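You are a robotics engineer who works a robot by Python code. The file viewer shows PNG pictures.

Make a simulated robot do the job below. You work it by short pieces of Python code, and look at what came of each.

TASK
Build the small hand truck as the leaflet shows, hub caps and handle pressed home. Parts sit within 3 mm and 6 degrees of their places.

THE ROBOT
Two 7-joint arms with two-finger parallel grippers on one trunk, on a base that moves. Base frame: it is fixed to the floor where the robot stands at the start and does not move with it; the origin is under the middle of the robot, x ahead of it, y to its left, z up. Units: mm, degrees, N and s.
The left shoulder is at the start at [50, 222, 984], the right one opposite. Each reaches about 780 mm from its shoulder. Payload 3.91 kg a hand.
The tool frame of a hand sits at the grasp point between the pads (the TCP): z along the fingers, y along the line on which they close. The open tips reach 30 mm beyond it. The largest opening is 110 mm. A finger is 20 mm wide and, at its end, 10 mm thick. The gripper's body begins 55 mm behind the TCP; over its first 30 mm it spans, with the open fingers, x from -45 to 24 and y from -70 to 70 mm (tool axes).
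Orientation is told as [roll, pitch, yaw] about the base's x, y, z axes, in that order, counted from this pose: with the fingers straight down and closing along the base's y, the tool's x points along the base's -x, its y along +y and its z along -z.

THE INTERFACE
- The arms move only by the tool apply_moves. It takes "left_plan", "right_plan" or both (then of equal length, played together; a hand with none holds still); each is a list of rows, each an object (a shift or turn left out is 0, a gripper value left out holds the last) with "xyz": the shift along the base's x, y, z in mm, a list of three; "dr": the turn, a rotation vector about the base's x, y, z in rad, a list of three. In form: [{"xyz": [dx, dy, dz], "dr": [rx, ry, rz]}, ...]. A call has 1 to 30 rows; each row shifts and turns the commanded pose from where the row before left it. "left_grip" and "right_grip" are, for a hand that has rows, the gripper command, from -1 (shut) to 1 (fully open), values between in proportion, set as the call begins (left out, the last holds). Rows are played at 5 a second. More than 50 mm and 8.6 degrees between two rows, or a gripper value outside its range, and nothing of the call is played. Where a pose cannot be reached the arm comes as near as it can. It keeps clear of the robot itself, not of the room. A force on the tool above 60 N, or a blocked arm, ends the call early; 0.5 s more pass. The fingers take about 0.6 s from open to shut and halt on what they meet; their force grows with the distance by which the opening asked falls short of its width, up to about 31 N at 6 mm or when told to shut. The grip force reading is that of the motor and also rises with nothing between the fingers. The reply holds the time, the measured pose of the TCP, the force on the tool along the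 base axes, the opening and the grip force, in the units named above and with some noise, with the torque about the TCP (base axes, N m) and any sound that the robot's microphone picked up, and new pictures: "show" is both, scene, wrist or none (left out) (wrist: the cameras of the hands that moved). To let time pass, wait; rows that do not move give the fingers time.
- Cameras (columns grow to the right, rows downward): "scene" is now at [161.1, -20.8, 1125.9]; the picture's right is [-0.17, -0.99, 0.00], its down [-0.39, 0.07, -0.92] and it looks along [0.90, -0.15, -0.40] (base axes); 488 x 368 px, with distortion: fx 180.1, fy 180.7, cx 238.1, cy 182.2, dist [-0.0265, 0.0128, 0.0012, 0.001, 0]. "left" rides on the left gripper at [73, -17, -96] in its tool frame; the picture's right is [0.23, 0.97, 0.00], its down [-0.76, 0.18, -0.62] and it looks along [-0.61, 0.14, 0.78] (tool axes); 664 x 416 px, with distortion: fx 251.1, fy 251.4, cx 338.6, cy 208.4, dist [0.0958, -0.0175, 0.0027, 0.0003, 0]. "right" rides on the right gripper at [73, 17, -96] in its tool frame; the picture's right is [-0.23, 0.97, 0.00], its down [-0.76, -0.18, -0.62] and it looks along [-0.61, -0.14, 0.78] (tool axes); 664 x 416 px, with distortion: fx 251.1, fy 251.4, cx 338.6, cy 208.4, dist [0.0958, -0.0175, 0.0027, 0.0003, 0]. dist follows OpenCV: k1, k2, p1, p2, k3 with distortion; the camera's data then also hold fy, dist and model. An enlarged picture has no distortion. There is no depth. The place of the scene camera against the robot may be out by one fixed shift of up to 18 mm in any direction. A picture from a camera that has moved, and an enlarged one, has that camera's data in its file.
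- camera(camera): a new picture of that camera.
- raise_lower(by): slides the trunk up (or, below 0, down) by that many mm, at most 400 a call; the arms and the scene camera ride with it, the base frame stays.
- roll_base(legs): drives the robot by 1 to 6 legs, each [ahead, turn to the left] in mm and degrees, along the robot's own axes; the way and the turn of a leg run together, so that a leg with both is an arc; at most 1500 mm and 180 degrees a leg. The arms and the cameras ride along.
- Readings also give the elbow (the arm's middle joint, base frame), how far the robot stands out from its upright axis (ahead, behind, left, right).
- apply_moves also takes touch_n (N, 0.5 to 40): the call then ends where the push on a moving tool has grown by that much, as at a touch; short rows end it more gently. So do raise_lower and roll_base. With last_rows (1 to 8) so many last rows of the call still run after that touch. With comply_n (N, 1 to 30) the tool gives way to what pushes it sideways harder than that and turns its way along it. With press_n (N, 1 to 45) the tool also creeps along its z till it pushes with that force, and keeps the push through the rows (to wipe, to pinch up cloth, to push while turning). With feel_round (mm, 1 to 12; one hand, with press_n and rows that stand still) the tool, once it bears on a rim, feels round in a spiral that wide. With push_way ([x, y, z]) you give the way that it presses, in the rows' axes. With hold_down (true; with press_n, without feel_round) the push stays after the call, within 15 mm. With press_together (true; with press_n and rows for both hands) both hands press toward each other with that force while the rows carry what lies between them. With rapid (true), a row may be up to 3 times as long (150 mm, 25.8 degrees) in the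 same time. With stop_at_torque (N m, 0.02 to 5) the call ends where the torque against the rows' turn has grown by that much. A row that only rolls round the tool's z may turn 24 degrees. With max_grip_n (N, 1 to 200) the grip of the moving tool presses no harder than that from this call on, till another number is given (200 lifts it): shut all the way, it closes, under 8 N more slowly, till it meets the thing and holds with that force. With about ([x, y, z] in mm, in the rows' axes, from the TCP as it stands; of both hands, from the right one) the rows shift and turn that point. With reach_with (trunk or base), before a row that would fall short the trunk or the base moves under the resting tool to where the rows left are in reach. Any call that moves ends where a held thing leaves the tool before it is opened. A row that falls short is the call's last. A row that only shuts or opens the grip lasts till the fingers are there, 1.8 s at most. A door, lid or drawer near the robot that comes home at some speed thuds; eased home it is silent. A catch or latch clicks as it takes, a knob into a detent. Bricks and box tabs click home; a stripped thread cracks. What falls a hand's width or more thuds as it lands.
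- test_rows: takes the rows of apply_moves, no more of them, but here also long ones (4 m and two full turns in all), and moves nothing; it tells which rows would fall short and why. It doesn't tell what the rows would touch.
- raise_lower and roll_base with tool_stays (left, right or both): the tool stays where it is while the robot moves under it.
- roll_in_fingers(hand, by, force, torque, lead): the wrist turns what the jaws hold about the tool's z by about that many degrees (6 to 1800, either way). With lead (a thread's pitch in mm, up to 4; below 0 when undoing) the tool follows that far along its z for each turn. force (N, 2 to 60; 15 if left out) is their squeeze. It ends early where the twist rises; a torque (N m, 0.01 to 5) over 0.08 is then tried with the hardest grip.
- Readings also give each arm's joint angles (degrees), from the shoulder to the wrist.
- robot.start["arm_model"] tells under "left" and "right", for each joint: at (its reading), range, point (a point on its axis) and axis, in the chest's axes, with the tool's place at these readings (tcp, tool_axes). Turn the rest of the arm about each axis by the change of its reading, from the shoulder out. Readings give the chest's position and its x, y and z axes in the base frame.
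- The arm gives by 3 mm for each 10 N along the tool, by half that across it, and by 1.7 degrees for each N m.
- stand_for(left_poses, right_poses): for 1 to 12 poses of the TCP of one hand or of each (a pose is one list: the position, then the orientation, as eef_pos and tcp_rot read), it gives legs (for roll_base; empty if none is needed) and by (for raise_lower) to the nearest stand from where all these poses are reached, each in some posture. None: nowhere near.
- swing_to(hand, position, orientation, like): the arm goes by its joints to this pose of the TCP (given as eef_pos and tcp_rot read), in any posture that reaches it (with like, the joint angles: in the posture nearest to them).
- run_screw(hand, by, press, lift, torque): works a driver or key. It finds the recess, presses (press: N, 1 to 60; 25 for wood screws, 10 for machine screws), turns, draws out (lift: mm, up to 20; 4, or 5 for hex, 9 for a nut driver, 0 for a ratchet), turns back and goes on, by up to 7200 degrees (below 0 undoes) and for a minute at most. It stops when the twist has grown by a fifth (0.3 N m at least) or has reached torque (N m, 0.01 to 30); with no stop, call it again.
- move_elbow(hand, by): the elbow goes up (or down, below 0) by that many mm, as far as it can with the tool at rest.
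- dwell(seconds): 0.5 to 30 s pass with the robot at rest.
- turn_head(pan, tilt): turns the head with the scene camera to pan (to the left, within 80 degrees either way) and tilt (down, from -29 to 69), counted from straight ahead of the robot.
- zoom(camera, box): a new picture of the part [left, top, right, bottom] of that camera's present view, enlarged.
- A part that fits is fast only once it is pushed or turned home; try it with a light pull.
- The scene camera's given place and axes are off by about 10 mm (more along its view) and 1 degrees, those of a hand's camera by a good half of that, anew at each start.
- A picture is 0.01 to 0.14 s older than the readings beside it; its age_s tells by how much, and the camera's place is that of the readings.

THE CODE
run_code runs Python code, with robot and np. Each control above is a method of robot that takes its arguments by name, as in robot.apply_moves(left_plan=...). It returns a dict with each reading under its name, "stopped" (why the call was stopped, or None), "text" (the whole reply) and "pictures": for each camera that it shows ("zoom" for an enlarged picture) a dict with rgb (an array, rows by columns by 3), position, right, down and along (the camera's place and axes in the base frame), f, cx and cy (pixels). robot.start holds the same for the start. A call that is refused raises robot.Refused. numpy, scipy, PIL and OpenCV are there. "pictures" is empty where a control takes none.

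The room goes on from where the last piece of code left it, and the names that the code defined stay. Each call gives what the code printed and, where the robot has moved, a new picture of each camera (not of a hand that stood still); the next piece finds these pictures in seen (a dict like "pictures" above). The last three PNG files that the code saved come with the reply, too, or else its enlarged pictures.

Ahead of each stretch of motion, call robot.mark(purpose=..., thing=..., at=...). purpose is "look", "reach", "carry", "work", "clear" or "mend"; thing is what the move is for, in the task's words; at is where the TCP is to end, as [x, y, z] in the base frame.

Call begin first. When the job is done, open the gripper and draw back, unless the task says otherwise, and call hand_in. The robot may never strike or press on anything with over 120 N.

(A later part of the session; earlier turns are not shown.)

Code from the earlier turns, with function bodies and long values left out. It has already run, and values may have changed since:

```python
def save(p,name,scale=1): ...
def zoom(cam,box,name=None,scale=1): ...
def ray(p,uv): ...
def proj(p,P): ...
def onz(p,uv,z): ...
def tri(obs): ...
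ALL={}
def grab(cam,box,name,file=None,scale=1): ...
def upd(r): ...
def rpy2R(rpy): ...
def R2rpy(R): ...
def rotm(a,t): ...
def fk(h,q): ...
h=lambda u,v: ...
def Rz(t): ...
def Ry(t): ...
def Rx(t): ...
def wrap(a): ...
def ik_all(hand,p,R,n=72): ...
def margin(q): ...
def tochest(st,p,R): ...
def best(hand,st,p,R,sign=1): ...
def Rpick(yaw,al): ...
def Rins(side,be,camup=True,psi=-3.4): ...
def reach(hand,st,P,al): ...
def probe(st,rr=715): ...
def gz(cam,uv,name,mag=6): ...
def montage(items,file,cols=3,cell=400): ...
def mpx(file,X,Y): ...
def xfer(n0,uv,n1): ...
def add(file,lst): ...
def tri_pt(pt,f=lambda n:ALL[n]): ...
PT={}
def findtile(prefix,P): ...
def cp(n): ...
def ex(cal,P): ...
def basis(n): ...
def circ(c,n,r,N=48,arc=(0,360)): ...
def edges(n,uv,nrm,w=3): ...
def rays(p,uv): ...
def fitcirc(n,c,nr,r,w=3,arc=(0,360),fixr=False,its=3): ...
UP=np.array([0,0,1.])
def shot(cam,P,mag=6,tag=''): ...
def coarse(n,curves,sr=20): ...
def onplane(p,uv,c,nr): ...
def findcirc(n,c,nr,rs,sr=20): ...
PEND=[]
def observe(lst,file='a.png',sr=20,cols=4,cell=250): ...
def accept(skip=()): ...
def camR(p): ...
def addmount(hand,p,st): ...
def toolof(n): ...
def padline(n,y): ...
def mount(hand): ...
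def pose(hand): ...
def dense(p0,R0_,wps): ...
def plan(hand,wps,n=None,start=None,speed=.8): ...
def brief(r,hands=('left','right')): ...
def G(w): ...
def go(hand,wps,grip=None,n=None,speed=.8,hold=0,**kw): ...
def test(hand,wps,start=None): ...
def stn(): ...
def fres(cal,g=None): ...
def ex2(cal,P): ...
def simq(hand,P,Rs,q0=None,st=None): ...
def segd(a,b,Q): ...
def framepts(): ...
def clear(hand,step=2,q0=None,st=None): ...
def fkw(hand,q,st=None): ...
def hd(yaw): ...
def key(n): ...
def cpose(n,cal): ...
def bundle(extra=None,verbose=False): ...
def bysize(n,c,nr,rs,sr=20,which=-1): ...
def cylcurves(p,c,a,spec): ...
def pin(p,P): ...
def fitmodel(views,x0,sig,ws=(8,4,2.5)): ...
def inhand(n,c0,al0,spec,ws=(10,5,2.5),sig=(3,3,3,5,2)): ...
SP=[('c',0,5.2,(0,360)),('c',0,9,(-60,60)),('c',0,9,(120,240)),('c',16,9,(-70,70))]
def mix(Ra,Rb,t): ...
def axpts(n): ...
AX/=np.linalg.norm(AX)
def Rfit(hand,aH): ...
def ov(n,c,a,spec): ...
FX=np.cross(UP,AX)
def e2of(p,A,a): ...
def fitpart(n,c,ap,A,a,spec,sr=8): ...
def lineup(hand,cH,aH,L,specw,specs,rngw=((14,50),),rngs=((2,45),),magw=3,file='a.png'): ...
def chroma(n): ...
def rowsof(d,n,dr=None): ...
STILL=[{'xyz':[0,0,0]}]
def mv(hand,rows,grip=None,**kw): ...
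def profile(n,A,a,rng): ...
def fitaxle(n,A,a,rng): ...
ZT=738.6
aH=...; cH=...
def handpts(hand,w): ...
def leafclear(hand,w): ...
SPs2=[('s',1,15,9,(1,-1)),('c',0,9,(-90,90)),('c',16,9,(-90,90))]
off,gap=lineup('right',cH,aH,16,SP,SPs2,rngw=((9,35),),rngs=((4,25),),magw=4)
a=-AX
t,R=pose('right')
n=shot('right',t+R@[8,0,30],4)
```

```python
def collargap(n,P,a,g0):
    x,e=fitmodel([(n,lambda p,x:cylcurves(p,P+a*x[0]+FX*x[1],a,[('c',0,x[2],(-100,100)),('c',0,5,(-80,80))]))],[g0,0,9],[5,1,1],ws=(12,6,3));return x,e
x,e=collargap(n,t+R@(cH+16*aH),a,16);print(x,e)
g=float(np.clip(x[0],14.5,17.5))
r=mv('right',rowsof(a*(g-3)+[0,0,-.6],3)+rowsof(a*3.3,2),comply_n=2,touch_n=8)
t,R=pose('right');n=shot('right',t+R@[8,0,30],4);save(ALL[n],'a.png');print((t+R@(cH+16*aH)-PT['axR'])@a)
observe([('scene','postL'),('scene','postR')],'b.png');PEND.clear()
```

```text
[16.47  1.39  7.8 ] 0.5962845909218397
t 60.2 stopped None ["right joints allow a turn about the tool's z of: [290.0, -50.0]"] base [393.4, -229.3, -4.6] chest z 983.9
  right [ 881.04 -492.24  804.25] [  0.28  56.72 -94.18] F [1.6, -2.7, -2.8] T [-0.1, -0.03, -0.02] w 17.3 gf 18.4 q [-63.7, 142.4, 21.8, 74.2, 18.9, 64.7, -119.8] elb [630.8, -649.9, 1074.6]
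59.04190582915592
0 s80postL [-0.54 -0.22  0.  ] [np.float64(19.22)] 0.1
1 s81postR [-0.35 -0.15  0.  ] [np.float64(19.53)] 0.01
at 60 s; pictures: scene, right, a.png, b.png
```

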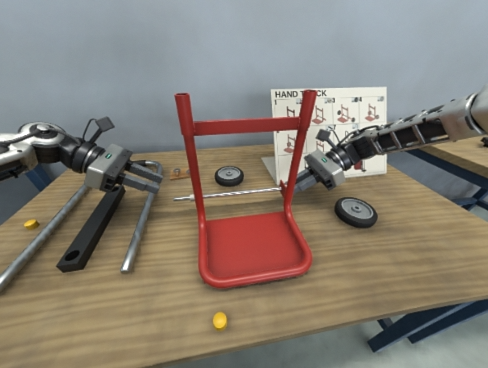

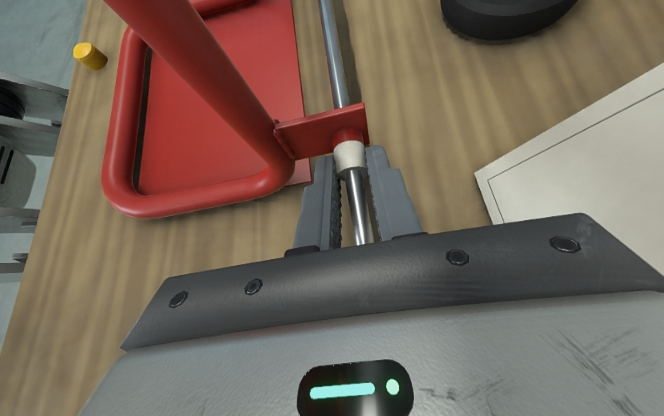

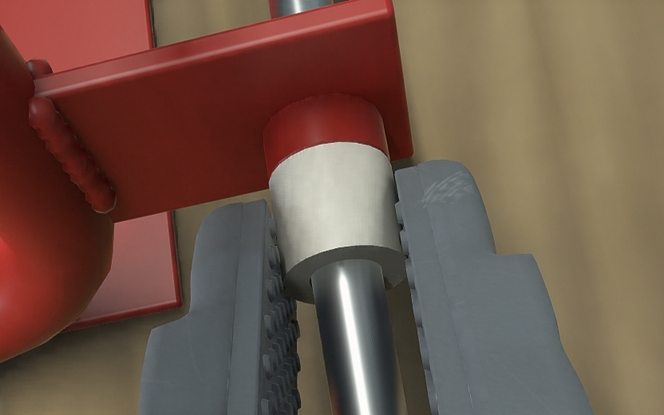

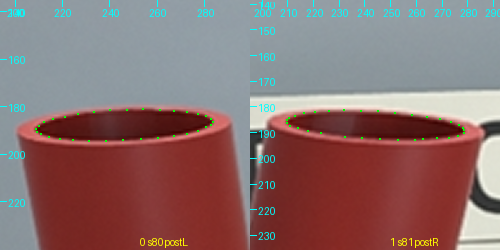

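```python
t,R=pose('right');pL=t-R[:,2]*55
YW=-40;Rg=Rpick(YW,33);pg=PT['hubR']-10*hd(YW);pg[2]=ZT+35.5;ppre=pg-hd(YW)*6+[0,0,38]
wps=[([830,-590,858],mix(R,Rg,.45)),(ppre+[2,2,25],mix(R,Rg,.95)),(ppre,Rg)]
test('right',[(pL,R)]+wps+[(pg,Rg)]);clear('right');leafclear('right',110)
robot.mark(purpose='clear',thing='right spacer',at=[float(x) for x in pL])
r=mv('right',STILL*2+plan('right',[(pL,R)]),grip=32)
```

```text
20 every row is in reach
0 [ 881. -492.  804.] [ -64.  142.   22.   74.   19.   65. -120.] elb [ 631. -650. 1073.] up/fore/wr 293 206 120 hand 13 e 0.0
2 [ 877. -538.  834.] [ -60.  139.   19.   69.   17.   73. -118.] elb [ 616. -662. 1081.] up/fore/wr 312 245 163 hand 58 e 0.0
4 [ 868. -560.  846.] [ -53.  140.   14.   71.    8.   72. -121.] elb [ 605. -658. 1107.] up/fore/wr 320 246 175 hand 86 e 0.0
6 [ 854. -575.  853.] [ -45.  142.   10.   77.    0.   67. -124.] elb [ 590. -652. 1135.] up/fore/wr 333 238 177 hand 94 e 0.0
8 [ 838. -585.  857.] [ -38.  144.    5.   85.   -7.   60. -126.] elb [ 573. -642. 1163.] up/fore/wr 346 222 175 hand 76 e 0.0
10 [ 825. -593.  858.] [ -31.  147.    1.   94.  -15.   52. -127.] elb [ 558. -628. 1187.] up/fore/wr 356 201 171 hand 67 e 0.2
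12 [ 810. -599.  856.] [ -26.  147.    0.  103.  -30.   44. -121.] elb [ 538. -626. 1200.] up/fore/wr 370 185 167 hand 75 e 1.4
14 [ 796. -605.  852.] [ -22.  147.    0.  112.  -51.   38. -108.] elb [ 523. -625. 1209.] up/fore/wr 380 173 166 hand 93 e 1.6
16 [ 785. -609.  844.] [-20. 147.   0. 121. -78.  35. -89.] elb [ 516. -625. 1212.] up/fore/wr 384 168 166 hand 90 e 0.5
18 [ 778. -614.  814.] [ -26.  147.    1.  128. -112.   38.  -63.] elb [ 538. -626. 1200.] up/fore/wr 370 173 169 hand 96 e 0.1
20 [ 782. -618.  774.] [ -35.  145.    3.  126. -123.   40.  -55.] elb [ 565. -640. 1171.] up/fore/wr 352 172 169 hand 97 e 0.0
leaflet [ 25.  30.  42.  49.  57.  65.  73.  81.  89.  96. 102. 108. 115. 120. 125. 130. 132. 134. 124. 108. 100.] 
lowest [41. 51. 71. 73. 74. 75. 75. 76. 76. 76. 76. 76. 76. 74. 72. 70. 68. 65. 44. 17.  4.]
t 63.0 stopped None ["right joints allow a turn about the tool's z of: [290.0, -60.0]"] base [393.4, -229.3, -4.6] chest z 983.9
  right [ 876.71 -539.35  834.65] [  0.25  56.71 -94.2 ] F [0.1, 0.1, -0.7] T [-0.03, -0.02, 0.03] w 32.0 gf 0.1 q [-60.2, 138.9, 19.6, 69.5, 15.9, 73.0, -117.7] elb [613.3, -664.5, 1081.1]
at 63 s; pictures: scene, right
```

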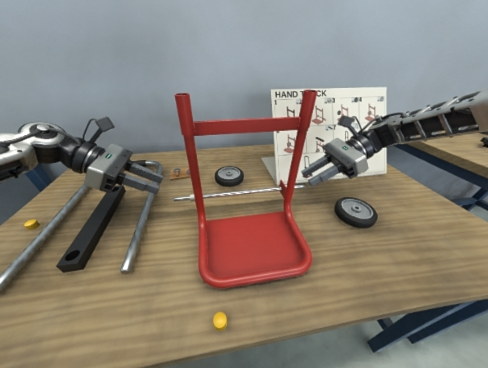

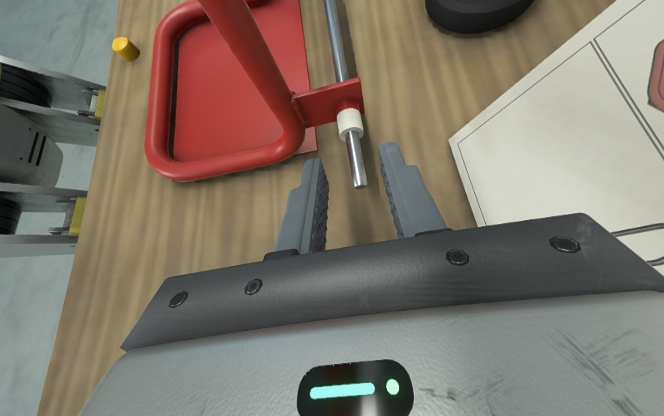

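```python
t,R=pose('right');YW=-20;Rg=Rpick(YW,33);pg=PT['hubR']-10*hd(YW);pg[2]=ZT+35.5;ppre=pg-hd(YW)*4+[0,0,36]
wps=[([822,-592,850],mix(R,Rg,.5)),(ppre+[3,2,20],mix(R,Rg,.95)),(ppre,Rg)]
test('right',wps+[(pg,Rg)]);clear('right',4)
robot.mark(purpose='reach',thing='right wheel',at=[float(x) for x in pg])
r=go('right',wps,grip=110,hold=1)
n=shot('right',PT['hubR']);c,ds,e=bysize(n,PT['hubR'],UP,(5.22,11.0),40);print(c,c-PT['hubR'],ds,e)
n2=shot('right',PT['hubR'],2);p=cp(n2)
montage([(n,(332,208),150,bysize.E),(n2,(332,208),280,np.vstack([pin(p,circ(c-[0,0,z],UP,50,90)) for z in(8,20)]))],'a.png',2,560)
```

```text
20 every row is in reach
0 [ 877. -539.  835.] [ -60.  139.   20.   69.   16.   73. -118.] elb [ 615. -663. 1080.] up/fore/wr 314 247 165 hand 60 e 0.0
4 [ 854. -564.  845.] [ -49.  139.   13.   76.    2.   68. -126.] elb [ 593. -660. 1119.] up/fore/wr 332 241 172 hand 91 e 0.0
8 [ 830. -586.  850.] [ -36.  141.    6.   89.  -13.   57. -134.] elb [ 561. -652. 1161.] up/fore/wr 357 219 174 hand 77 e 0.0
12 [ 806. -602.  848.] [ -25.  146.   -2.  105.  -28.   39. -139.] elb [ 531. -632. 1199.] up/fore/wr 375 197 175 hand 97 e 0.0
16 [ 785. -615.  836.] [ -19.  147.   -8.  122.  -70.   21. -117.] elb [ 508. -626. 1213.] up/fore/wr 388 203 183 hand 107 e 4.4
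20 [ 780. -621.  774.] [ -29.  138.   -5.  127. -134.   30.  -71.] elb [ 531. -666. 1165.] up/fore/wr 379 209 189 hand 113 e 0.0
t 67.2 stopped None ["right joints allow a turn about the tool's z of: [280.0, -100.0]"] base [393.4, -229.3, -4.6] chest z 983.9
  right [ 775.68 -618.43  808.2 ] [  0.14 -32.84 -20.27] F [-0.2, -0.6, -0.6] T [0.02, 0.02, 0.01] w 110.0 gf 0.1 q [-20.1, 128.2, -0.9, 129.6, -118.2, 39.1, -91.4] elb [485.3, -692.2, 1151.8]
  err [-0.95  1.61 -1.9 ] [ 0.16  0.11 -0.2 ]
[ 790.81 -626.27  765.59] [ 1.02 -1.43 -0.72] [np.float64(10.5), np.float64(22.0)] 0.021986817645736068
at 67 s; pictures: scene, right, a.png
```

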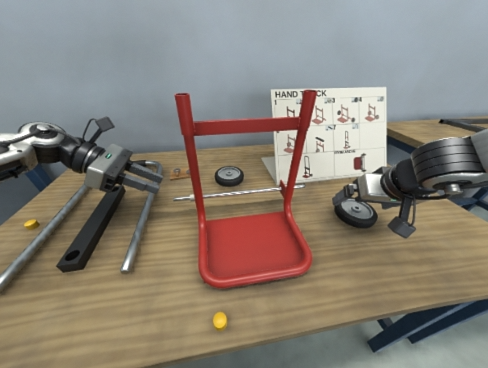

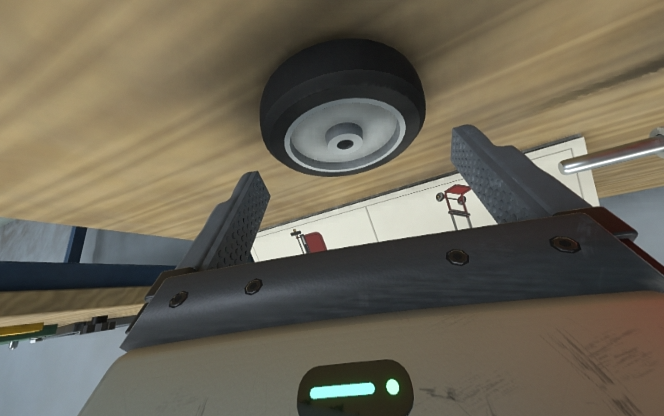

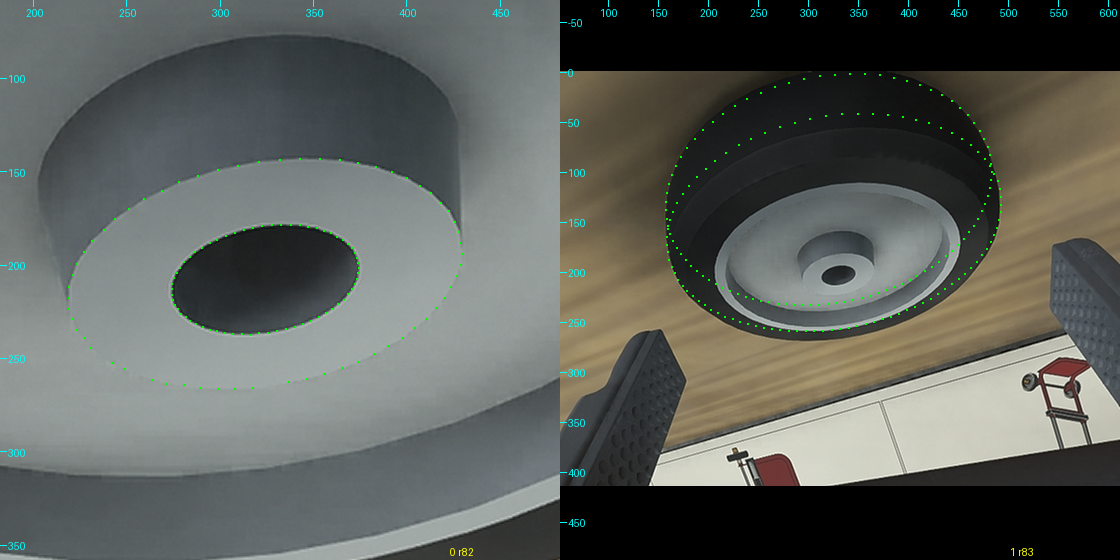

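```python
pg=c-10*hd(YW);pg[2]=c[2]-28+35.5
r=go('right',[(pg+[-1,0,22],Rg),(pg,Rg)],n=4)
n=shot('right',c);c,ds,e=bysize(n,c,UP,(5.25,11.0),40);t,R=pose('right');print(c,ds,e,R.T@(c-t),(c-t)@hd(YW),t[2]-c[2]+28)
WH=[('c',0,5.25,(0,360)),('c',0,11,(0,360))]
if abs((R.T@(c-t))[1])<2.5 and 7<(c-t)@hd(YW)<13 and t[2]-c[2]+28<38.5:
    r=mv('right',STILL,grip=0,max_grip_n=28)
    t,R=pose('right');n=shot('right',c,6);cH,aH=inhand(n,R.T@(c-t)*[1,0,1],33,WH);it=fitmodel.items
    n2=shot('right',c,2.5);x,e=fitmodel([(n2,lambda p,x:cylcurves(p,t+R@cH,R@aH,[('c',x[0],x[1],(0,360))]))],[1,36],[3,3]);print('rim',x,e)
    montage(it+fitmodel.items,'a.png',2,500)
    Ri=Rfit('right',aH);pi_=PT['axR']+AX*7-Ri@(cH+28*aH)
    wps=[(t+[0,-2,50],mix(R,Ri,.05)),(pi_+AX*45+[-22,0,38],mix(R,Ri,.8)),(pi_+AX*14+[-2,0,8],Ri),(pi_,Ri)]
    test('right',wps+[(pi_-AX*51,Ri)]);clear('right',3);leafclear('right',100)
    def wheelclear(cH,aH,A,a):
        Q=np.vstack([circ(cH+aH*s,aH,r_,36) for s,r_ in((3,49),(25,49),(28,36),(28,11))]);W=np.einsum('nij,kj->nki',plan.R,Q)+plan.P[:,None]
        O=np.vstack([framepts(),A+a*np.arange(0,80,4)[:,None]])
        print('wheel low',(W[...,2].min(1)-ZT).round(),'\nto axle/posts',np.linalg.norm(W[:,:,None]-O,axis=3).min((1,2)).round())
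    wheelclear(cH,aH,PT['axR'],-AX)
```

```text
t 68.3 stopped None ["right joints allow a turn about the tool's z of: [280.0, -110.0]"] base [393.4, -229.3, -4.6] chest z 983.9
  right [ 783.7  -623.8   774.68] [ -0.52 -32.8  -19.41] F [0.6, 0.2, -0.3] T [0.01, 0.01, -0.02] w 110.0 gf 0.1 q [-29.1, 125.3, 2.6, 126.9, -126.3, 39.7, -87.6] elb [503.5, -702.0, 1122.7]
  err [ 2.29 -0.96  1.58] [-0.35  0.34  0.31]
[ 791.47 -626.58  764.66] [np.float64(10.49), np.float64(22.0)] 0.023371971982462547 [-1.51  0.08 12.89] 8.248328679123524 38.01655141796209
t 69.3 stopped None ["right joints allow a turn about the tool's z of: [280.0, -110.0]"] base [393.4, -229.3, -4.6] chest z 983.9
  right [ 783.75 -623.68  775.06] [ -0.5  -32.84 -19.41] F [0.3, -0.4, 0.1] T [-0.04, 0.0, 0.02] w 98.6 gf 31.2 q [-29.0, 125.3, 2.6, 126.9, -126.3, 39.7, -87.6] elb [503.5, -702.0, 1122.7]
in hand [-1.65  0.02 12.86 32.83 -0.55] 0.10271977760207987
rim [ 1.06 36.91] 0.11592448426494266
21 every row is in reach
0 [ 784. -624.  775.] [ -29.  125.    2.  127. -127.   39.  -88.] elb [ 504. -706. 1124.] up/fore/wr 398 208 189 hand 114 e 0.0
3 [ 785. -626.  828.] [ -18.  133.   -2.  121.  -86.   34. -110.] elb [ 487. -679. 1171.] up/fore/wr 402 207 192 hand 117 e 0.0
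6 [ 794. -624.  833.] [ -23.  128.    7.  109.  -61.   47. -122.] elb [ 495. -697. 1144.] up/fore/wr 400 213 195 hand 116 e 0.0
9 [ 811. -620.  836.] [ -34.  126.   16.   95.  -44.   58. -125.] elb [ 520. -702. 1121.] up/fore/wr 390 232 200 hand 113 e 0.0
12 [ 831. -614.  838.] [ -46.  127.   24.   81.  -28.   68. -125.] elb [ 550. -700. 1100.] up/fore/wr 373 261 208 hand 111 e 0.0
15 [ 850. -606.  838.] [ -57.  129.   29.   68.  -13.   76. -121.] elb [ 577. -695. 1074.] up/fore/wr 354 285 215 hand 132 e 0.0
18 [ 870. -580.  812.] [ -66.  133.   29.   62.    6.   78. -118.] elb [ 603. -683. 1053.] up/fore/wr 332 281 203 hand 102 e 19.5
21 [ 878. -511.  800.] [ -66.  139.   25.   71.   15.   68. -119.] elb [ 626. -661. 1061.] up/fore/wr 303 224 138 hand 31 e 1.7
leaflet [114. 123. 138. 138. 136. 133. 129. 124. 119. 112. 106.  99.  92.  85.  79.  73.  64.  53.  41.  30.  29.  29.] 
lowest [ 5. 23. 52. 52. 51. 51. 51. 52. 52. 52. 52. 52. 54. 55. 58. 61. 60. 55. 47. 37. 37. 37.]
wheel low [-1. 16. 45. 44. 42. 40. 38. 36. 34. 33. 32. 32. 32. 33. 33. 35. 32. 25. 15.  4.  4.  4.] 
to axle/posts [95. 92. 92. 90. 88. 85. 82. 78. 74. 70. 67. 65. 63. 62. 60. 57. 52. 42. 26. 11. 10. 11.]
at 69 s; pictures: scene, right, a.png
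```

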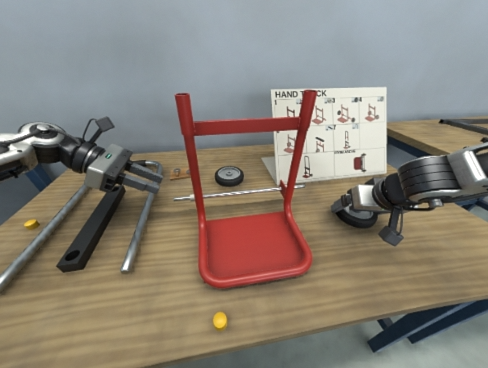

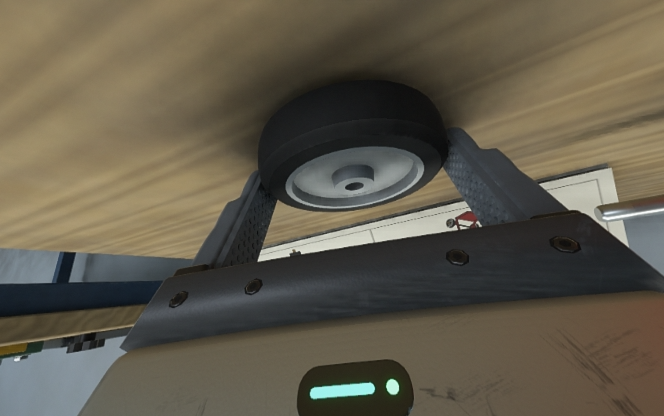

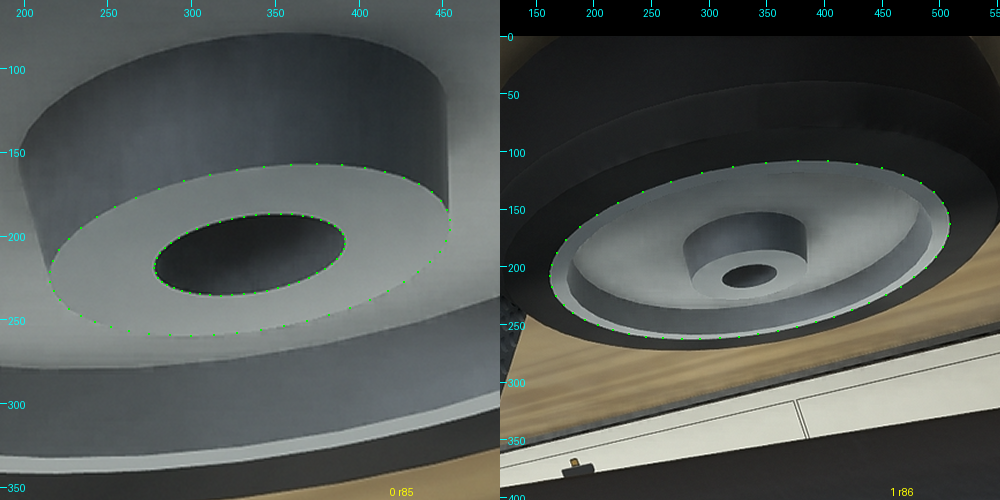

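```python
pi_=PT['axR']+AX*10-Ri@(cH+28*aH)+[0,0,5]
wps=[(t+[0,-2,50],mix(R,Ri,.05)),(pi_+AX*40+[-22,0,33],mix(R,Ri,.8)),(pi_+AX*10+[-2,0,7],Ri),(pi_,Ri)]
robot.mark(purpose='carry',thing='right wheel',at=[float(x) for x in pi_-AX*54-[0,0,4]])
r=go('right',wps,hold=1)
WH=[('c',0,5.25,(0,360)),('c',0,11,(0,360)),('c',1.0,36.92,(0,360))]
t,R=pose('right');n=shot('right',t+R@cH,3.5);cH,aH=inhand(n,cH,33,WH)
ns=shot('scene',PT['axR'],5);nw=shot('right',PT['axR']-AX*90,3)
WHs=[('c',28,5.25,(0,360)),('c',28,11,(0,360)),('c',27,36.92,(0,360))]
montage([(ns,(244,186),110,ov(ns,t+R@cH,R@aH,WHs)),(nw,(332,208),208,ov(nw,PT['axR'],-AX,[('s',80,200,5,(1,-1)),('s',44,60,9,(1,-1))]))],'a.png',2,560)
```

```text
t 73.9 stopped None ["right joints allow a turn about the tool's z of: [300.0, -50.0]"] base [393.4, -229.3, -4.6] chest z 984.0
  right [ 872.68 -563.73  804.71] [ -0.37  57.09 -94.43] F [-0.5, 0.4, -0.9] T [-0.01, 0.0, 0.01] w 98.6 gf 30.5 q [-66.4, 138.1, 19.9, 63.4, 16.4, 76.6, -121.6] elb [618.3, -667.5, 1054.3]
  err [-1.79  0.95 -0.13] [-0.06  0.21 -0.32]
in hand [-1.71 -0.04 13.03 32.82 -0.5 ] 0.10802979857744605
at 74 s; pictures: scene, right, a.png
```

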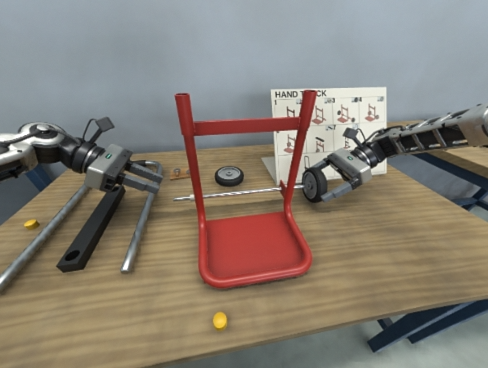

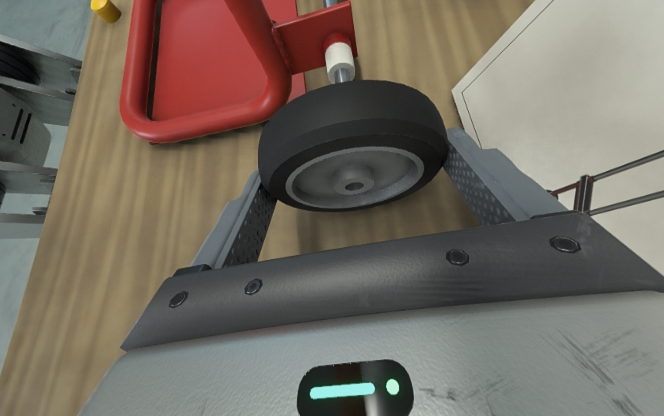

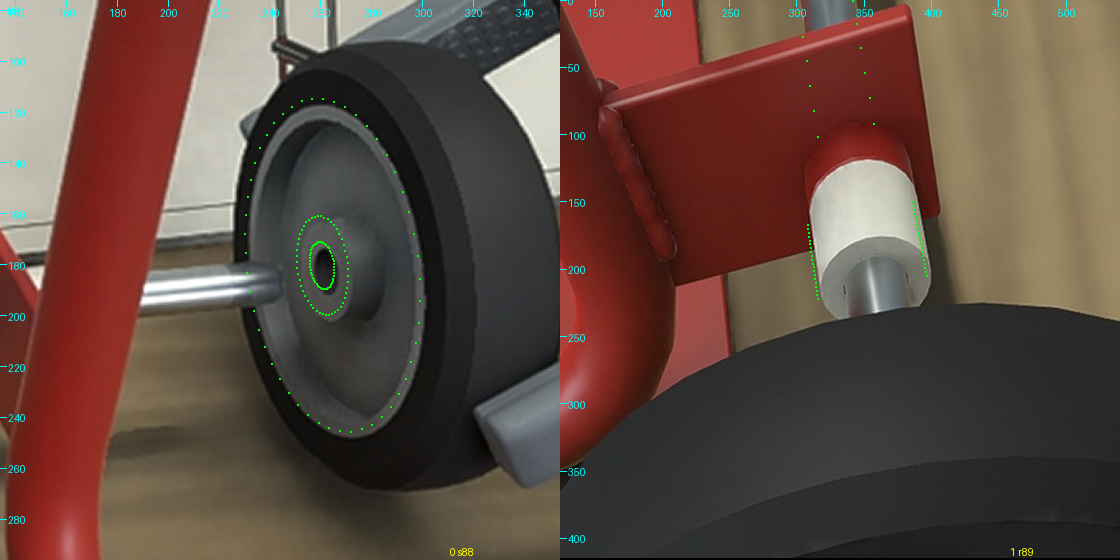

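```python
def lineup(hand,cH,aH,L,specw,specs,rngw=((7,35),),rngs=((3,25),),magw=4,proxy=None,file='a.png',sproxy=None):
    A,a=(PT['axL'],AX) if hand=='left' else (PT['axR'],-AX);t,R=pose(hand);c=t+R@cH;ap=R@aH;P=c+L*ap
    M=[];m=[];items=[]
    for cam,spec,rng,mag,px in((hand,specw,rngw,magw,proxy),('scene',specs,rngs,6,sproxy)):
        n=shot(cam,A+a*5,mag)
        if px is None: xa,ea,e2=fitaxle(n,A,a,rng)
        else: xa,ea=fitpart(n,A,a,A,a,px,14);e2=e2of(cp(n),A,a)
        ua=fitmodel.items[0][3];xp,ep=fitpart(n,c,ap,A,a,spec,8 if cam=='scene' else 2);uv=np.vstack([ua,fitmodel.items[0][3]])
        mid=(uv.min(0)+uv.max(0))/2;items.append((n,mid,np.abs(uv-mid).max()*1.15,uv));M.append([e2@FX,e2[2]]);m.append(e2@(P-A)+xp[0]-xa[0]);print(n,'axle',xa,round(ea,2),'part',xp,round(ep,2))
    off=np.linalg.solve(M,m);gap=(A-P)@a-xp[1];print('offset fwd,up',off,'by readings',np.array([(P-A)@FX,(P-A)[2]]),'gap',round(gap,1),'tilt fwd,up',np.degrees([ap@FX,ap[2]]));montage(items,file,2,560)
    return off[0]*FX+off[1]*UP,gap
PXS=[('s',45,59,9,(1,-1)),('c',44,9,(-90,90)),('c',60,9,(-80,80))]
off,gap=lineup('right',cH,aH,28,WH,WHs,magw=2.2,proxy=PXS,rngs=((12,28),))
```

```text
r90 axle [0.71 1.3 ] 0.4 part [-0.    0.03] 0.0
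s91 axle [-0.1   0.    5.05] 4.65 part [-1.58 -0.96] 0.19
offset fwd,up [-2.53  3.39] by readings [-1.74  4.66] gap 10.0 tilt fwd,up [ 0.51 -0.1 ]
at 74 s; pictures: a.png
```

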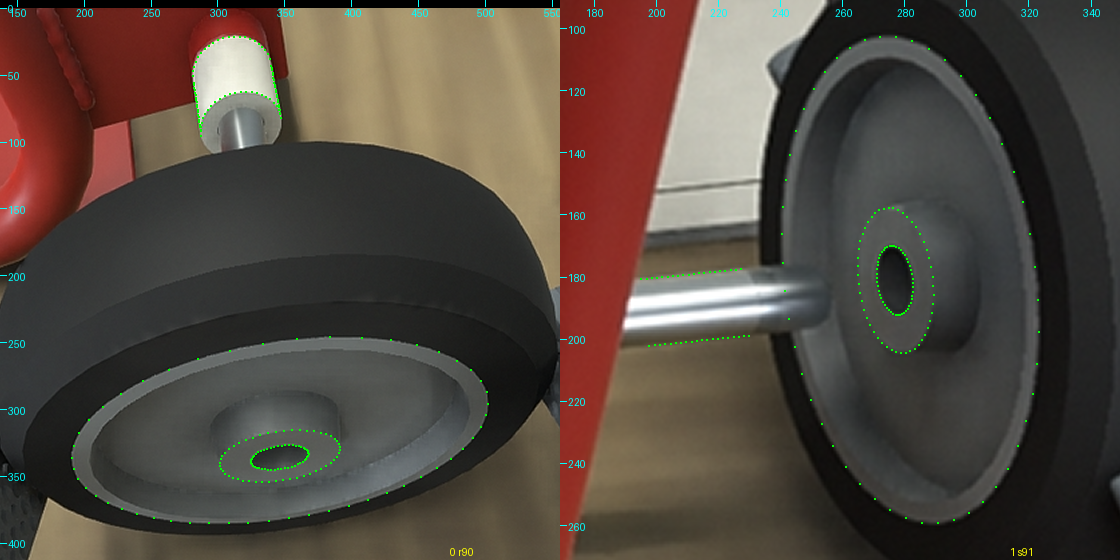

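```python
a=-AX
r=mv('right',rowsof(-off+a*(gap-2.3)+FX*.2,2,np.radians([0,0,.35]))+STILL)
off,gap=lineup('right',cH,aH,28,WH,WHs,magw=2.2,proxy=PXS,rngs=((17,30),))
```

```text
t 74.7 stopped None ["right joints allow a turn about the tool's z of: [300.0, -50.0]"] base [393.4, -229.3, -4.6] chest z 983.5
  right [ 876.62 -555.98  801.69] [ -0.46  56.88 -93.91] F [-1.1, 1.1, -1.0] T [-0.01, 0.02, 0.05] w 98.6 gf 30.9 q [-66.4, 140.6, 17.4, 63.3, 19.6, 76.6, -123.1] elb [630.2, -659.0, 1057.3]
r92 axle [1.59 0.22] 0.23 part [0.   0.03] 0.01
s93 axle [-0.13  0.    5.03] 4.09 part [-1.65 -1.33] 0.19
offset fwd,up [-0.41  0.89] by readings [1.24 1.5 ] gap 2.4 tilt fwd,up [-0.09 -0.3 ]
at 75 s; pictures: scene, right, a.png
```

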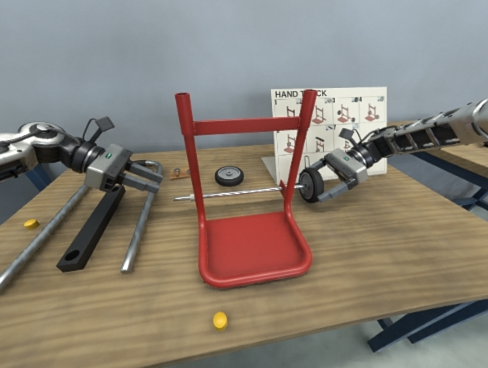

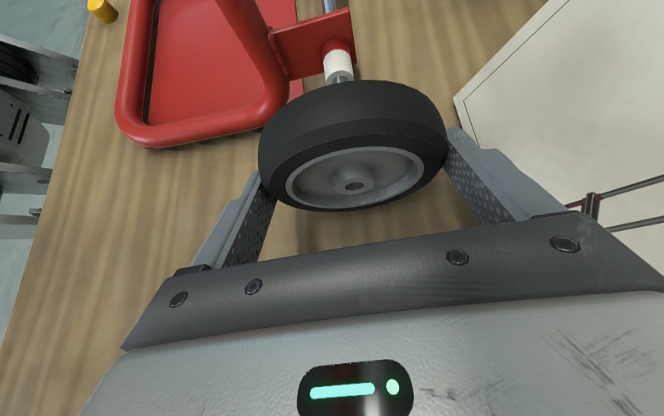

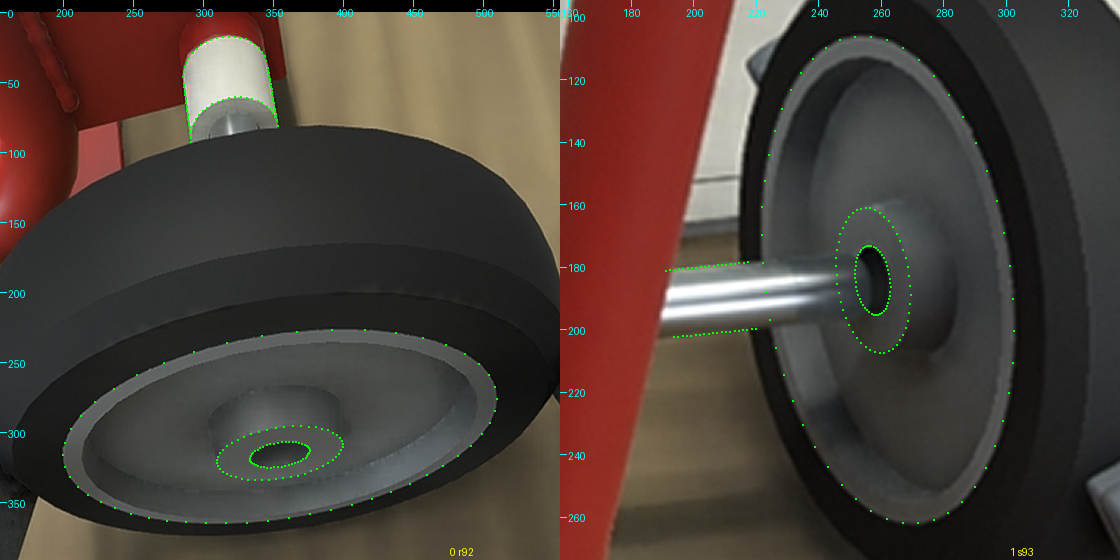

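```python
p0=pose('right')[0]
r=mv('right',rowsof(-off+a*(gap-1.5),1)+rowsof(a*7.5+[0,0,-.3],3),touch_n=5)
d=(pose('right')[0]-p0)@a-gap;print('depth',d)
if d>3:
    r=mv('right',rowsof(a*(41-d)+[0,0,-.8],7)+rowsof(a*3.5,2),comply_n=2,touch_n=7)
t,R=pose('right');print('depth',(t-p0)@a-gap);n=shot('right',t+R@cH,3);ns=shot('scene',PT['axR']+a*30)
observe([('scene','postL'),('scene','postR')],'b.png');PEND.clear()
montage([(n,(332,208),208),(ns,(244,186),130)],'a.png',2,500)
```

```text
t 76.0 stopped stopped in row 4 (right hand): the force on the tool changed by as much as was asked; the commanded pose now lies on the row's line, as far along as the tool got ["right joints allow a turn about the tool's z of: [300.0, -40.0]", "stopped in row 4 (right hand): the force on the tool changed by as much as was asked; the commanded pose now lies on the row's line, as far along as the tool got"] base [393.4, -229.3, -4.6] chest z 984.3
  right [ 876.1  -552.92  801.52] [ -0.4   56.95 -94.01] F [0.6, -1.1, -1.0] T [-0.01, 0.01, -0.02] w 98.6 gf 30.6 q [-66.4, 141.8, 15.7, 63.5, 21.7, 76.5, -124.2] elb [633.2, -655.1, 1058.6]
depth 0.5841414549379138
depth 0.5841414549379138
0 s96postL [ 0.19 -0.06  0.  ] [np.float64(19.29)] 0.02
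1 s97postR [ 0.75 -0.6   0.  ] [np.float64(19.7)] 0.04
at 76 s; pictures: scene, b.png, a.png
```

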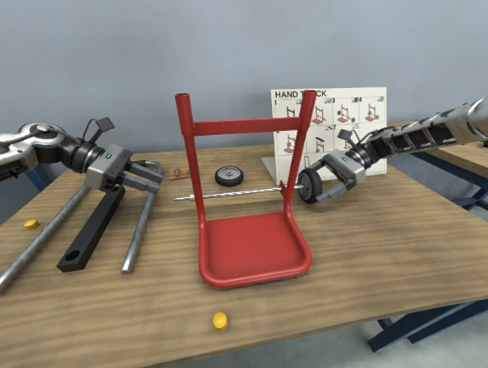

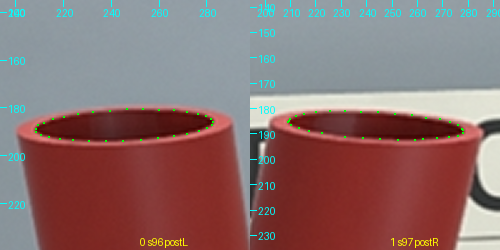

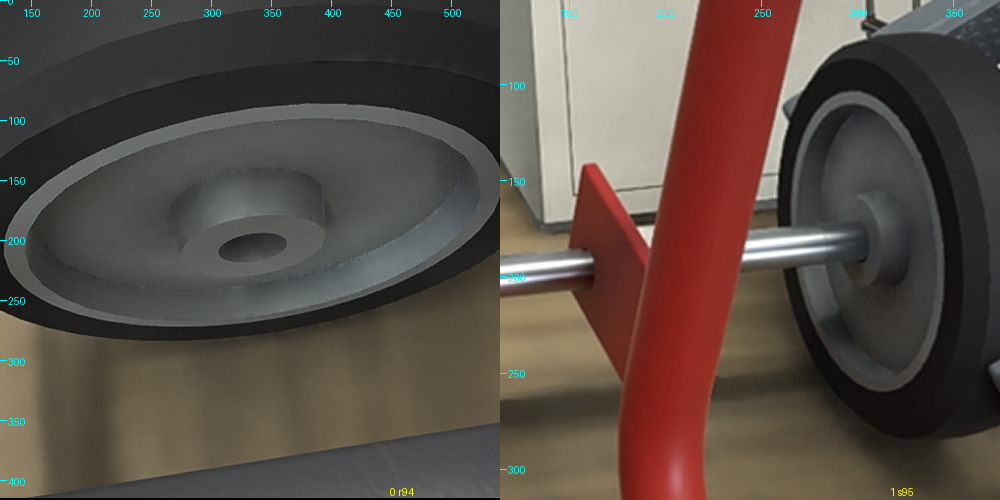

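```python
WHs2=[('c',28,11,(-110,110)),('c',27,36.92,(0,360))]
off,gap=lineup('right',cH,aH,28,WH,WHs2,magw=2.2,proxy=PXS,rngs=((19,30),))
n=shot('right',PT['axR']-AX*70,4);print(fitaxle(n,PT['axR'],-AX,((100,125),))[:2],fitpart(n,PT['axR'],a,PT['axR'],a,PXS,20))
montage([(n,(332,208),208,np.vstack([fitmodel.items[0][3],ov(n,PT['axR'],a,[('s',80,150,5,(1,-1))])]))],'b.png',1,600)
```

```text
r98 axle [0.37 1.73] 0.5 part [-0.02  0.03] 0.01
s99 axle [2.85 0.   4.95] 3.38 part [-1.84 -0.16] 0.18
offset fwd,up [-0.23 -4.01] by readings [0.62 1.38] gap -1.8 tilt fwd,up [ 0.06 -0.24]
(array([0.47, 0.  , 5.08]), np.float64(3.5008903117674857)) (array([0.29, 1.68]), 0.7691218101228583)
at 76 s; pictures: a.png, b.png
```

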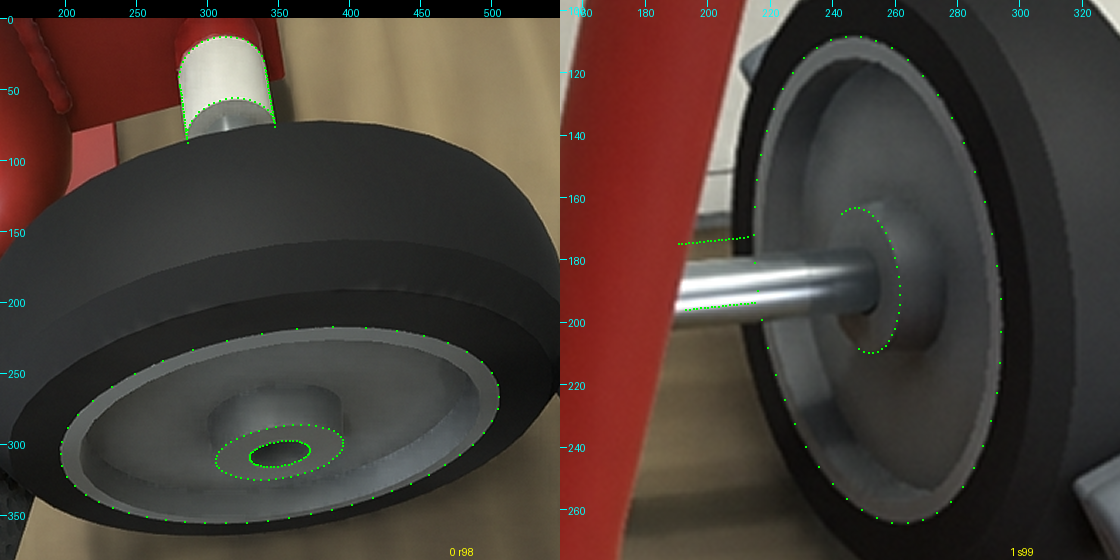

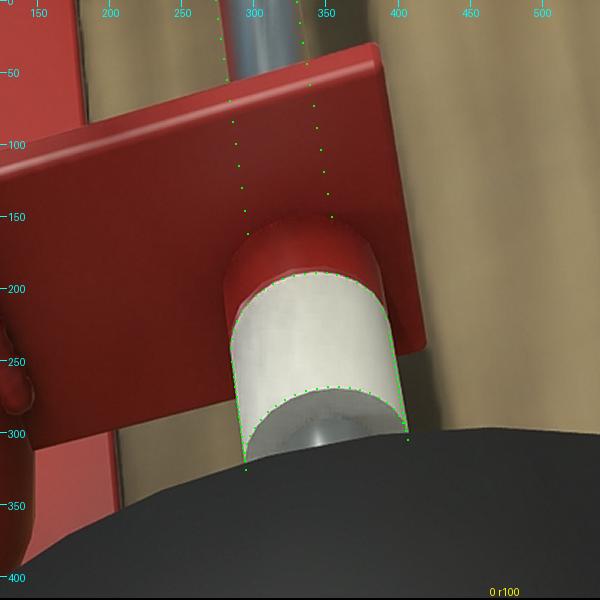

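```python
p0=pose('right')[0]
r=mv('right',rowsof(a*4,2)+rowsof(a*35.5+[0,0,-.8],7)+rowsof(a*3.2,2),comply_n=2,touch_n=8)
t,R=pose('right');print('depth',(t-p0)@a+1.8);n=shot('right',t+R@cH,3);ns=shot('scene',PT['axR']+a*30)
observe([('scene','postL'),('scene','postR')],'b.png');PEND.clear()
montage([(n,(332,208),208),(ns,(244,186),130)],'a.png',2,500)
```

```text
t 78.7 stopped None ["right joints allow a turn about the tool's z of: [290.0, -50.0]"] base [393.4, -229.3, -4.6] chest z 984.3
  right [ 879.97 -511.6   800.13] [ -0.37  56.97 -93.89] F [-0.7, -2.4, 0.1] T [0.0, 0.03, 0.01] w 98.6 gf 31.1 q [-64.5, 143.9, 17.5, 70.0, 22.4, 69.8, -123.0] elb [634.6, -645.7, 1074.0]
depth 43.289556641511794
0 s103postL [-0.4  -0.05  0.  ] [np.float64(19.25)] 0.02
1 s104postR [-0.02 -0.21  0.  ] [np.float64(19.61)] 0.07
at 79 s; pictures: scene, right, b.png, a.png
```

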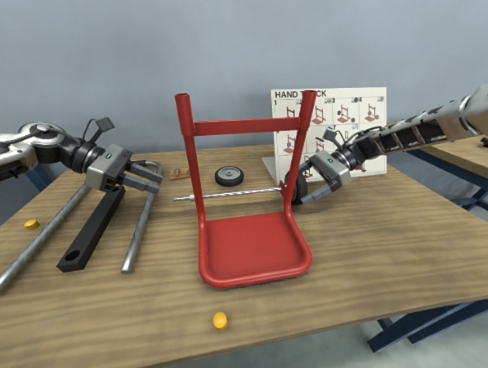

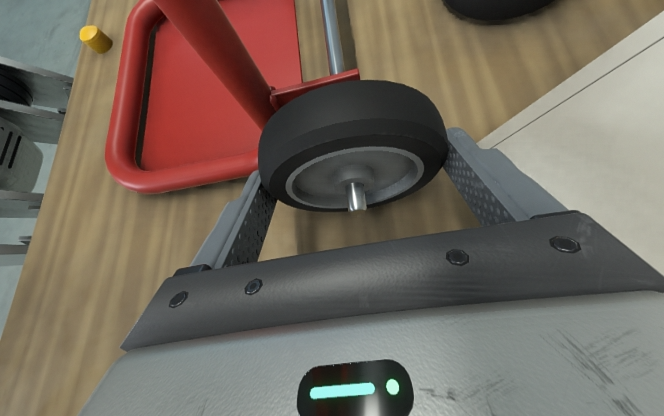

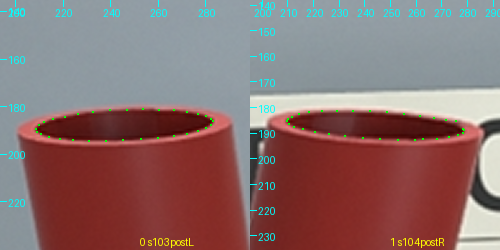

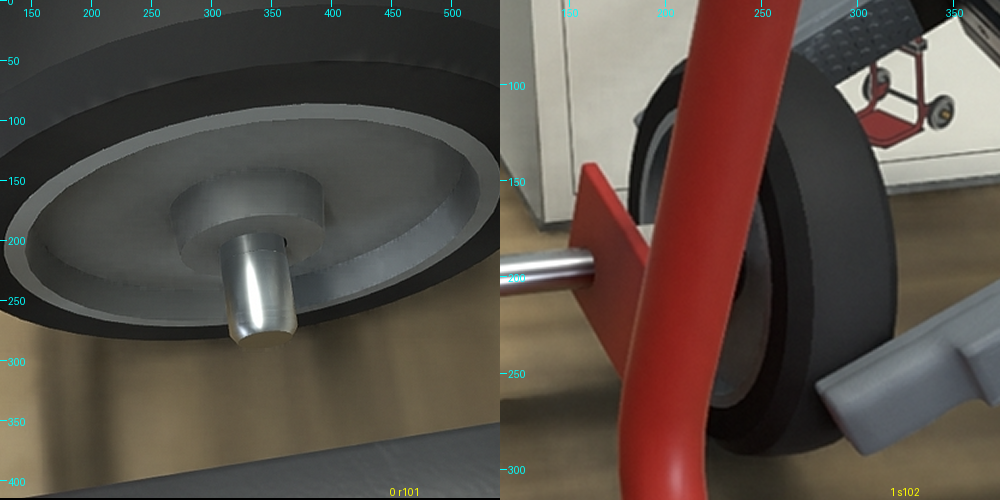

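```python
n=shot('right',t+R@(cH-aH*8),6);c=t+R@cH;ap=R@aH
montage([(n,(332,208),200,ov(n,c,ap,[('c',0,5,(-90,90)),('c',-15,5,(-90,90)),('c',-16,4,(0,360)),('c',0,11,(0,360))]))],'a.png',1,800)
```

```text
at 79 s; pictures: a.png
```

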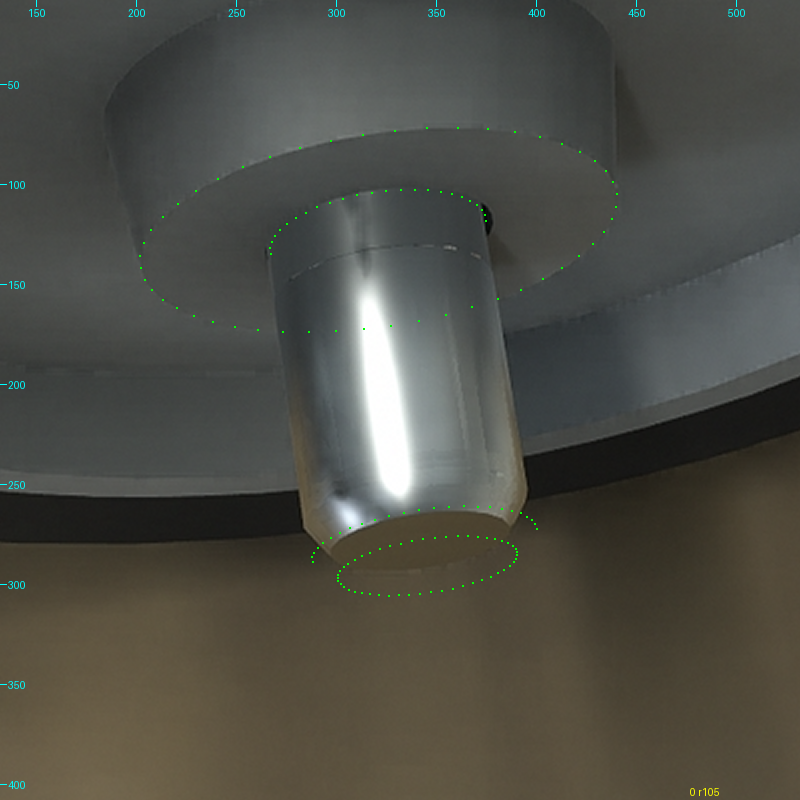

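```python
n=shot('left',PT['axL']+AX*25,4);A_=PT['axL'];e2=e2of(cp(n),A_,AX)
x1,e=fitpart(n,A_,AX,A_,AX,PXS,25);it=fitmodel.items[0][3];x2,e_=fitpart(n,A_,AX,A_,AX,[('c',0,4,(0,360))],15);print(x1,e,x2,e_,'free',44+x1[1]-x2[1])
ns=shot('scene',PT['axL']+AX*25);y1,_=fitpart(ns,A_,AX,A_,AX,[('s',45,52,9,(1,-1)),('c',44,9,(-90,90))],5);u=fitmodel.items[0][3];y2,_=fitpart(ns,A_,AX,A_,AX,[('c',0,4,(-90,90)),('s',2,6,5,(1,-1))],2);print(y1,y2,44+y1[1]-y2[1])
montage([(n,(332,208),170,np.vstack([it,ov(n,A_+e2*x2[0]+AX*x2[1],AX,[('c',0,4,(0,360))])])),(ns,(244,186),80,np.vstack([u,fitmodel.items[0][3]]))],'a.png',2,560)
```

```text
[-1.02  0.61] 0.3761371515713939 [-0.99  1.74] 0.027313413390112937 free 42.870742492360634
[ 0.54 -0.87] [0.26 0.38] 42.74918761146917
at 79 s; pictures: a.png
```

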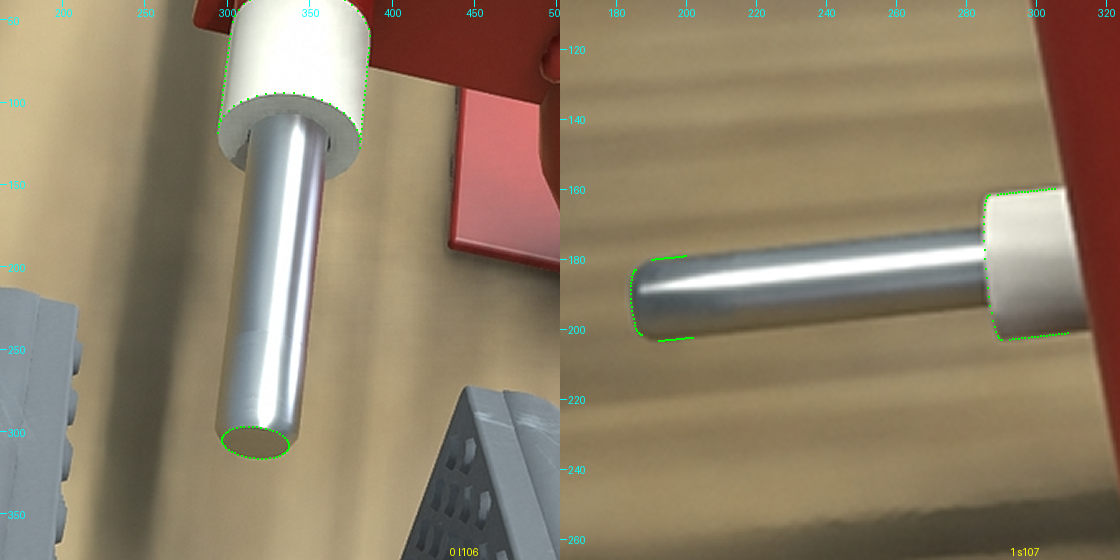

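```python
st=stn()
def handover_R(st,roll):
    Q=Rz(st[2])@Ry(-roll)
    return Q@Rins('left',33,True,0), Q@Ry(-90)@Rins('right',33,True,0)
for Hx,Hz in((300,940),(330,900)):
  H=np.array([st[0],st[1],0])+Rz(st[2])@[Hx,0,Hz]
  for roll in(0,-20,20):
    RL,RR=handover_R(st,roll);print(Hx,Hz,roll,RR[:,2],RR[:,0],best('left',st,H-RL@[7,0,26],RL),best('right',st,H-RR@[7,0,26],RR))
H=np.array([st[0],st[1],0])+Rz(st[2])@[330,0,920];RL,RR=handover_R(st,0);pw=H-RR@[7,0,26]+Rz(st[2])@[0,-110,0]
t,R=pose('right');wps=[(t-R[:,2]*55,R),([770,-500,890],mix(R,RR,.45)),(pw,RR)]
test('right',wps);clear('right');leafclear('right',110)
```

```text
300 940 0 [0.61 0.79 0.  ] [-0.79  0.61  0.  ] [ 42.36  11.84 -14.79 134.91 -94.1  104.16  -3.87] None
300 940 -20 [ 0.58  0.79 -0.19] [-0.74  0.61  0.29] [ 45.4   20.07 -20.28 127.07 -80.82  94.94   6.75] None
300 940 20 [0.58 0.79 0.19] [-0.74  0.61 -0.29] [  37.64    2.87  -11.39  143.11 -108.43  112.07  -20.24] None
330 900 0 [0.61 0.79 0.  ] [-0.79  0.61  0.  ] [ 37.98  20.73 -20.36 130.02 -95.03  93.35 -14.73] None
330 900 -20 [ 0.58  0.79 -0.19] [-0.74  0.61  0.29] [ 43.73  27.75 -27.73 121.52 -80.24  86.39  -4.87] None
330 900 20 [0.58 0.79 0.19] [-0.74  0.61 -0.29] [  28.76    3.74  -11.1   138.4  -113.83  107.66  -33.91] [ -14.91   -2.2    -9.73  144.5  -112.33   55.5  -155.43]
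17 right hand would fall short: row 15, 16, 17 (row 15: joint 4, 7 at its end (1 is at the shoulder); short by 19.0 mm and 6.0 degrees; the last pose is in reach with the trunk moved by 100.0 mm; with reach_with the robot looks for a place from which the rows are in reach)
0 [ 880. -512.  800.] [ -65.  144.   17.   70.   22.   70. -123.] elb [ 636. -645. 1071.] up/fore/wr 286 221 139 hand 32 e 0.0
2 [ 877. -558.  830.] [ -62.  141.   15.   64.   20.   78. -121.] elb [ 624. -656. 1076.] up/fore/wr 302 256 183 hand 78 e 0.0
4 [ 854. -549.  855.] [ -49.  133.   13.   81.   17.   66. -131.] elb [ 576. -682. 1105.] up/fore/wr 352 261 170 hand 71 e 0.0
6 [ 813. -528.  874.] [ -33.  124.    7.  100.   12.   51. -139.] elb [ 510. -710. 1114.] up/fore/wr 396 252 156 hand 53 e 0.0
8 [ 775. -504.  888.] [ -14.  114.   -4.  116.    6.   39. -145.] elb [ 451. -731. 1097.] up/fore/wr 414 254 156 hand 31 e 0.0
10 [ 751. -481.  899.] [   4.  108.  -19.  127.    4.   29. -155.] elb [ 413. -741. 1070.] up/fore/wr 415 260 160 hand 30 e 0.0
12 [ 731. -454.  909.] [  24.  104.  -38.  137.    8.   20. -172.] elb [ 390. -746. 1045.] up/fore/wr 415 266 168 hand 52 e 0.0
14 [ 714. -425.  916.] [  83.   98.  -96.  144.   -6.   12. -172.] elb [ 375. -750.  986.] up/fore/wr 415 271 177 hand 86 e 0.0
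16 [ 703. -397.  920.] [ 135.  102. -147.  144.  -23.    6. -172.] elb [ 375. -746.  935.] up/fore/wr 415 266 185 hand 109 e 41.6
17 [ 701. -391.  920.] [ 139.  104. -147.  144.  -26.    5. -172.] elb [ 374. -745.  929.] up/fore/wr 415 266 186 hand 114 e 62.2
leaflet [ 23.  28.  40.  55.  76. 102. 130. 157. 181. 200. 220. 239. 248. 251. 253. 255. 256. 256.] 
lowest [ 37.  45.  66.  73.  78.  82.  85.  88.  90.  92.  94.  97. 101. 104. 106. 108. 109. 109.]
at 79 s; pictures: scene
```

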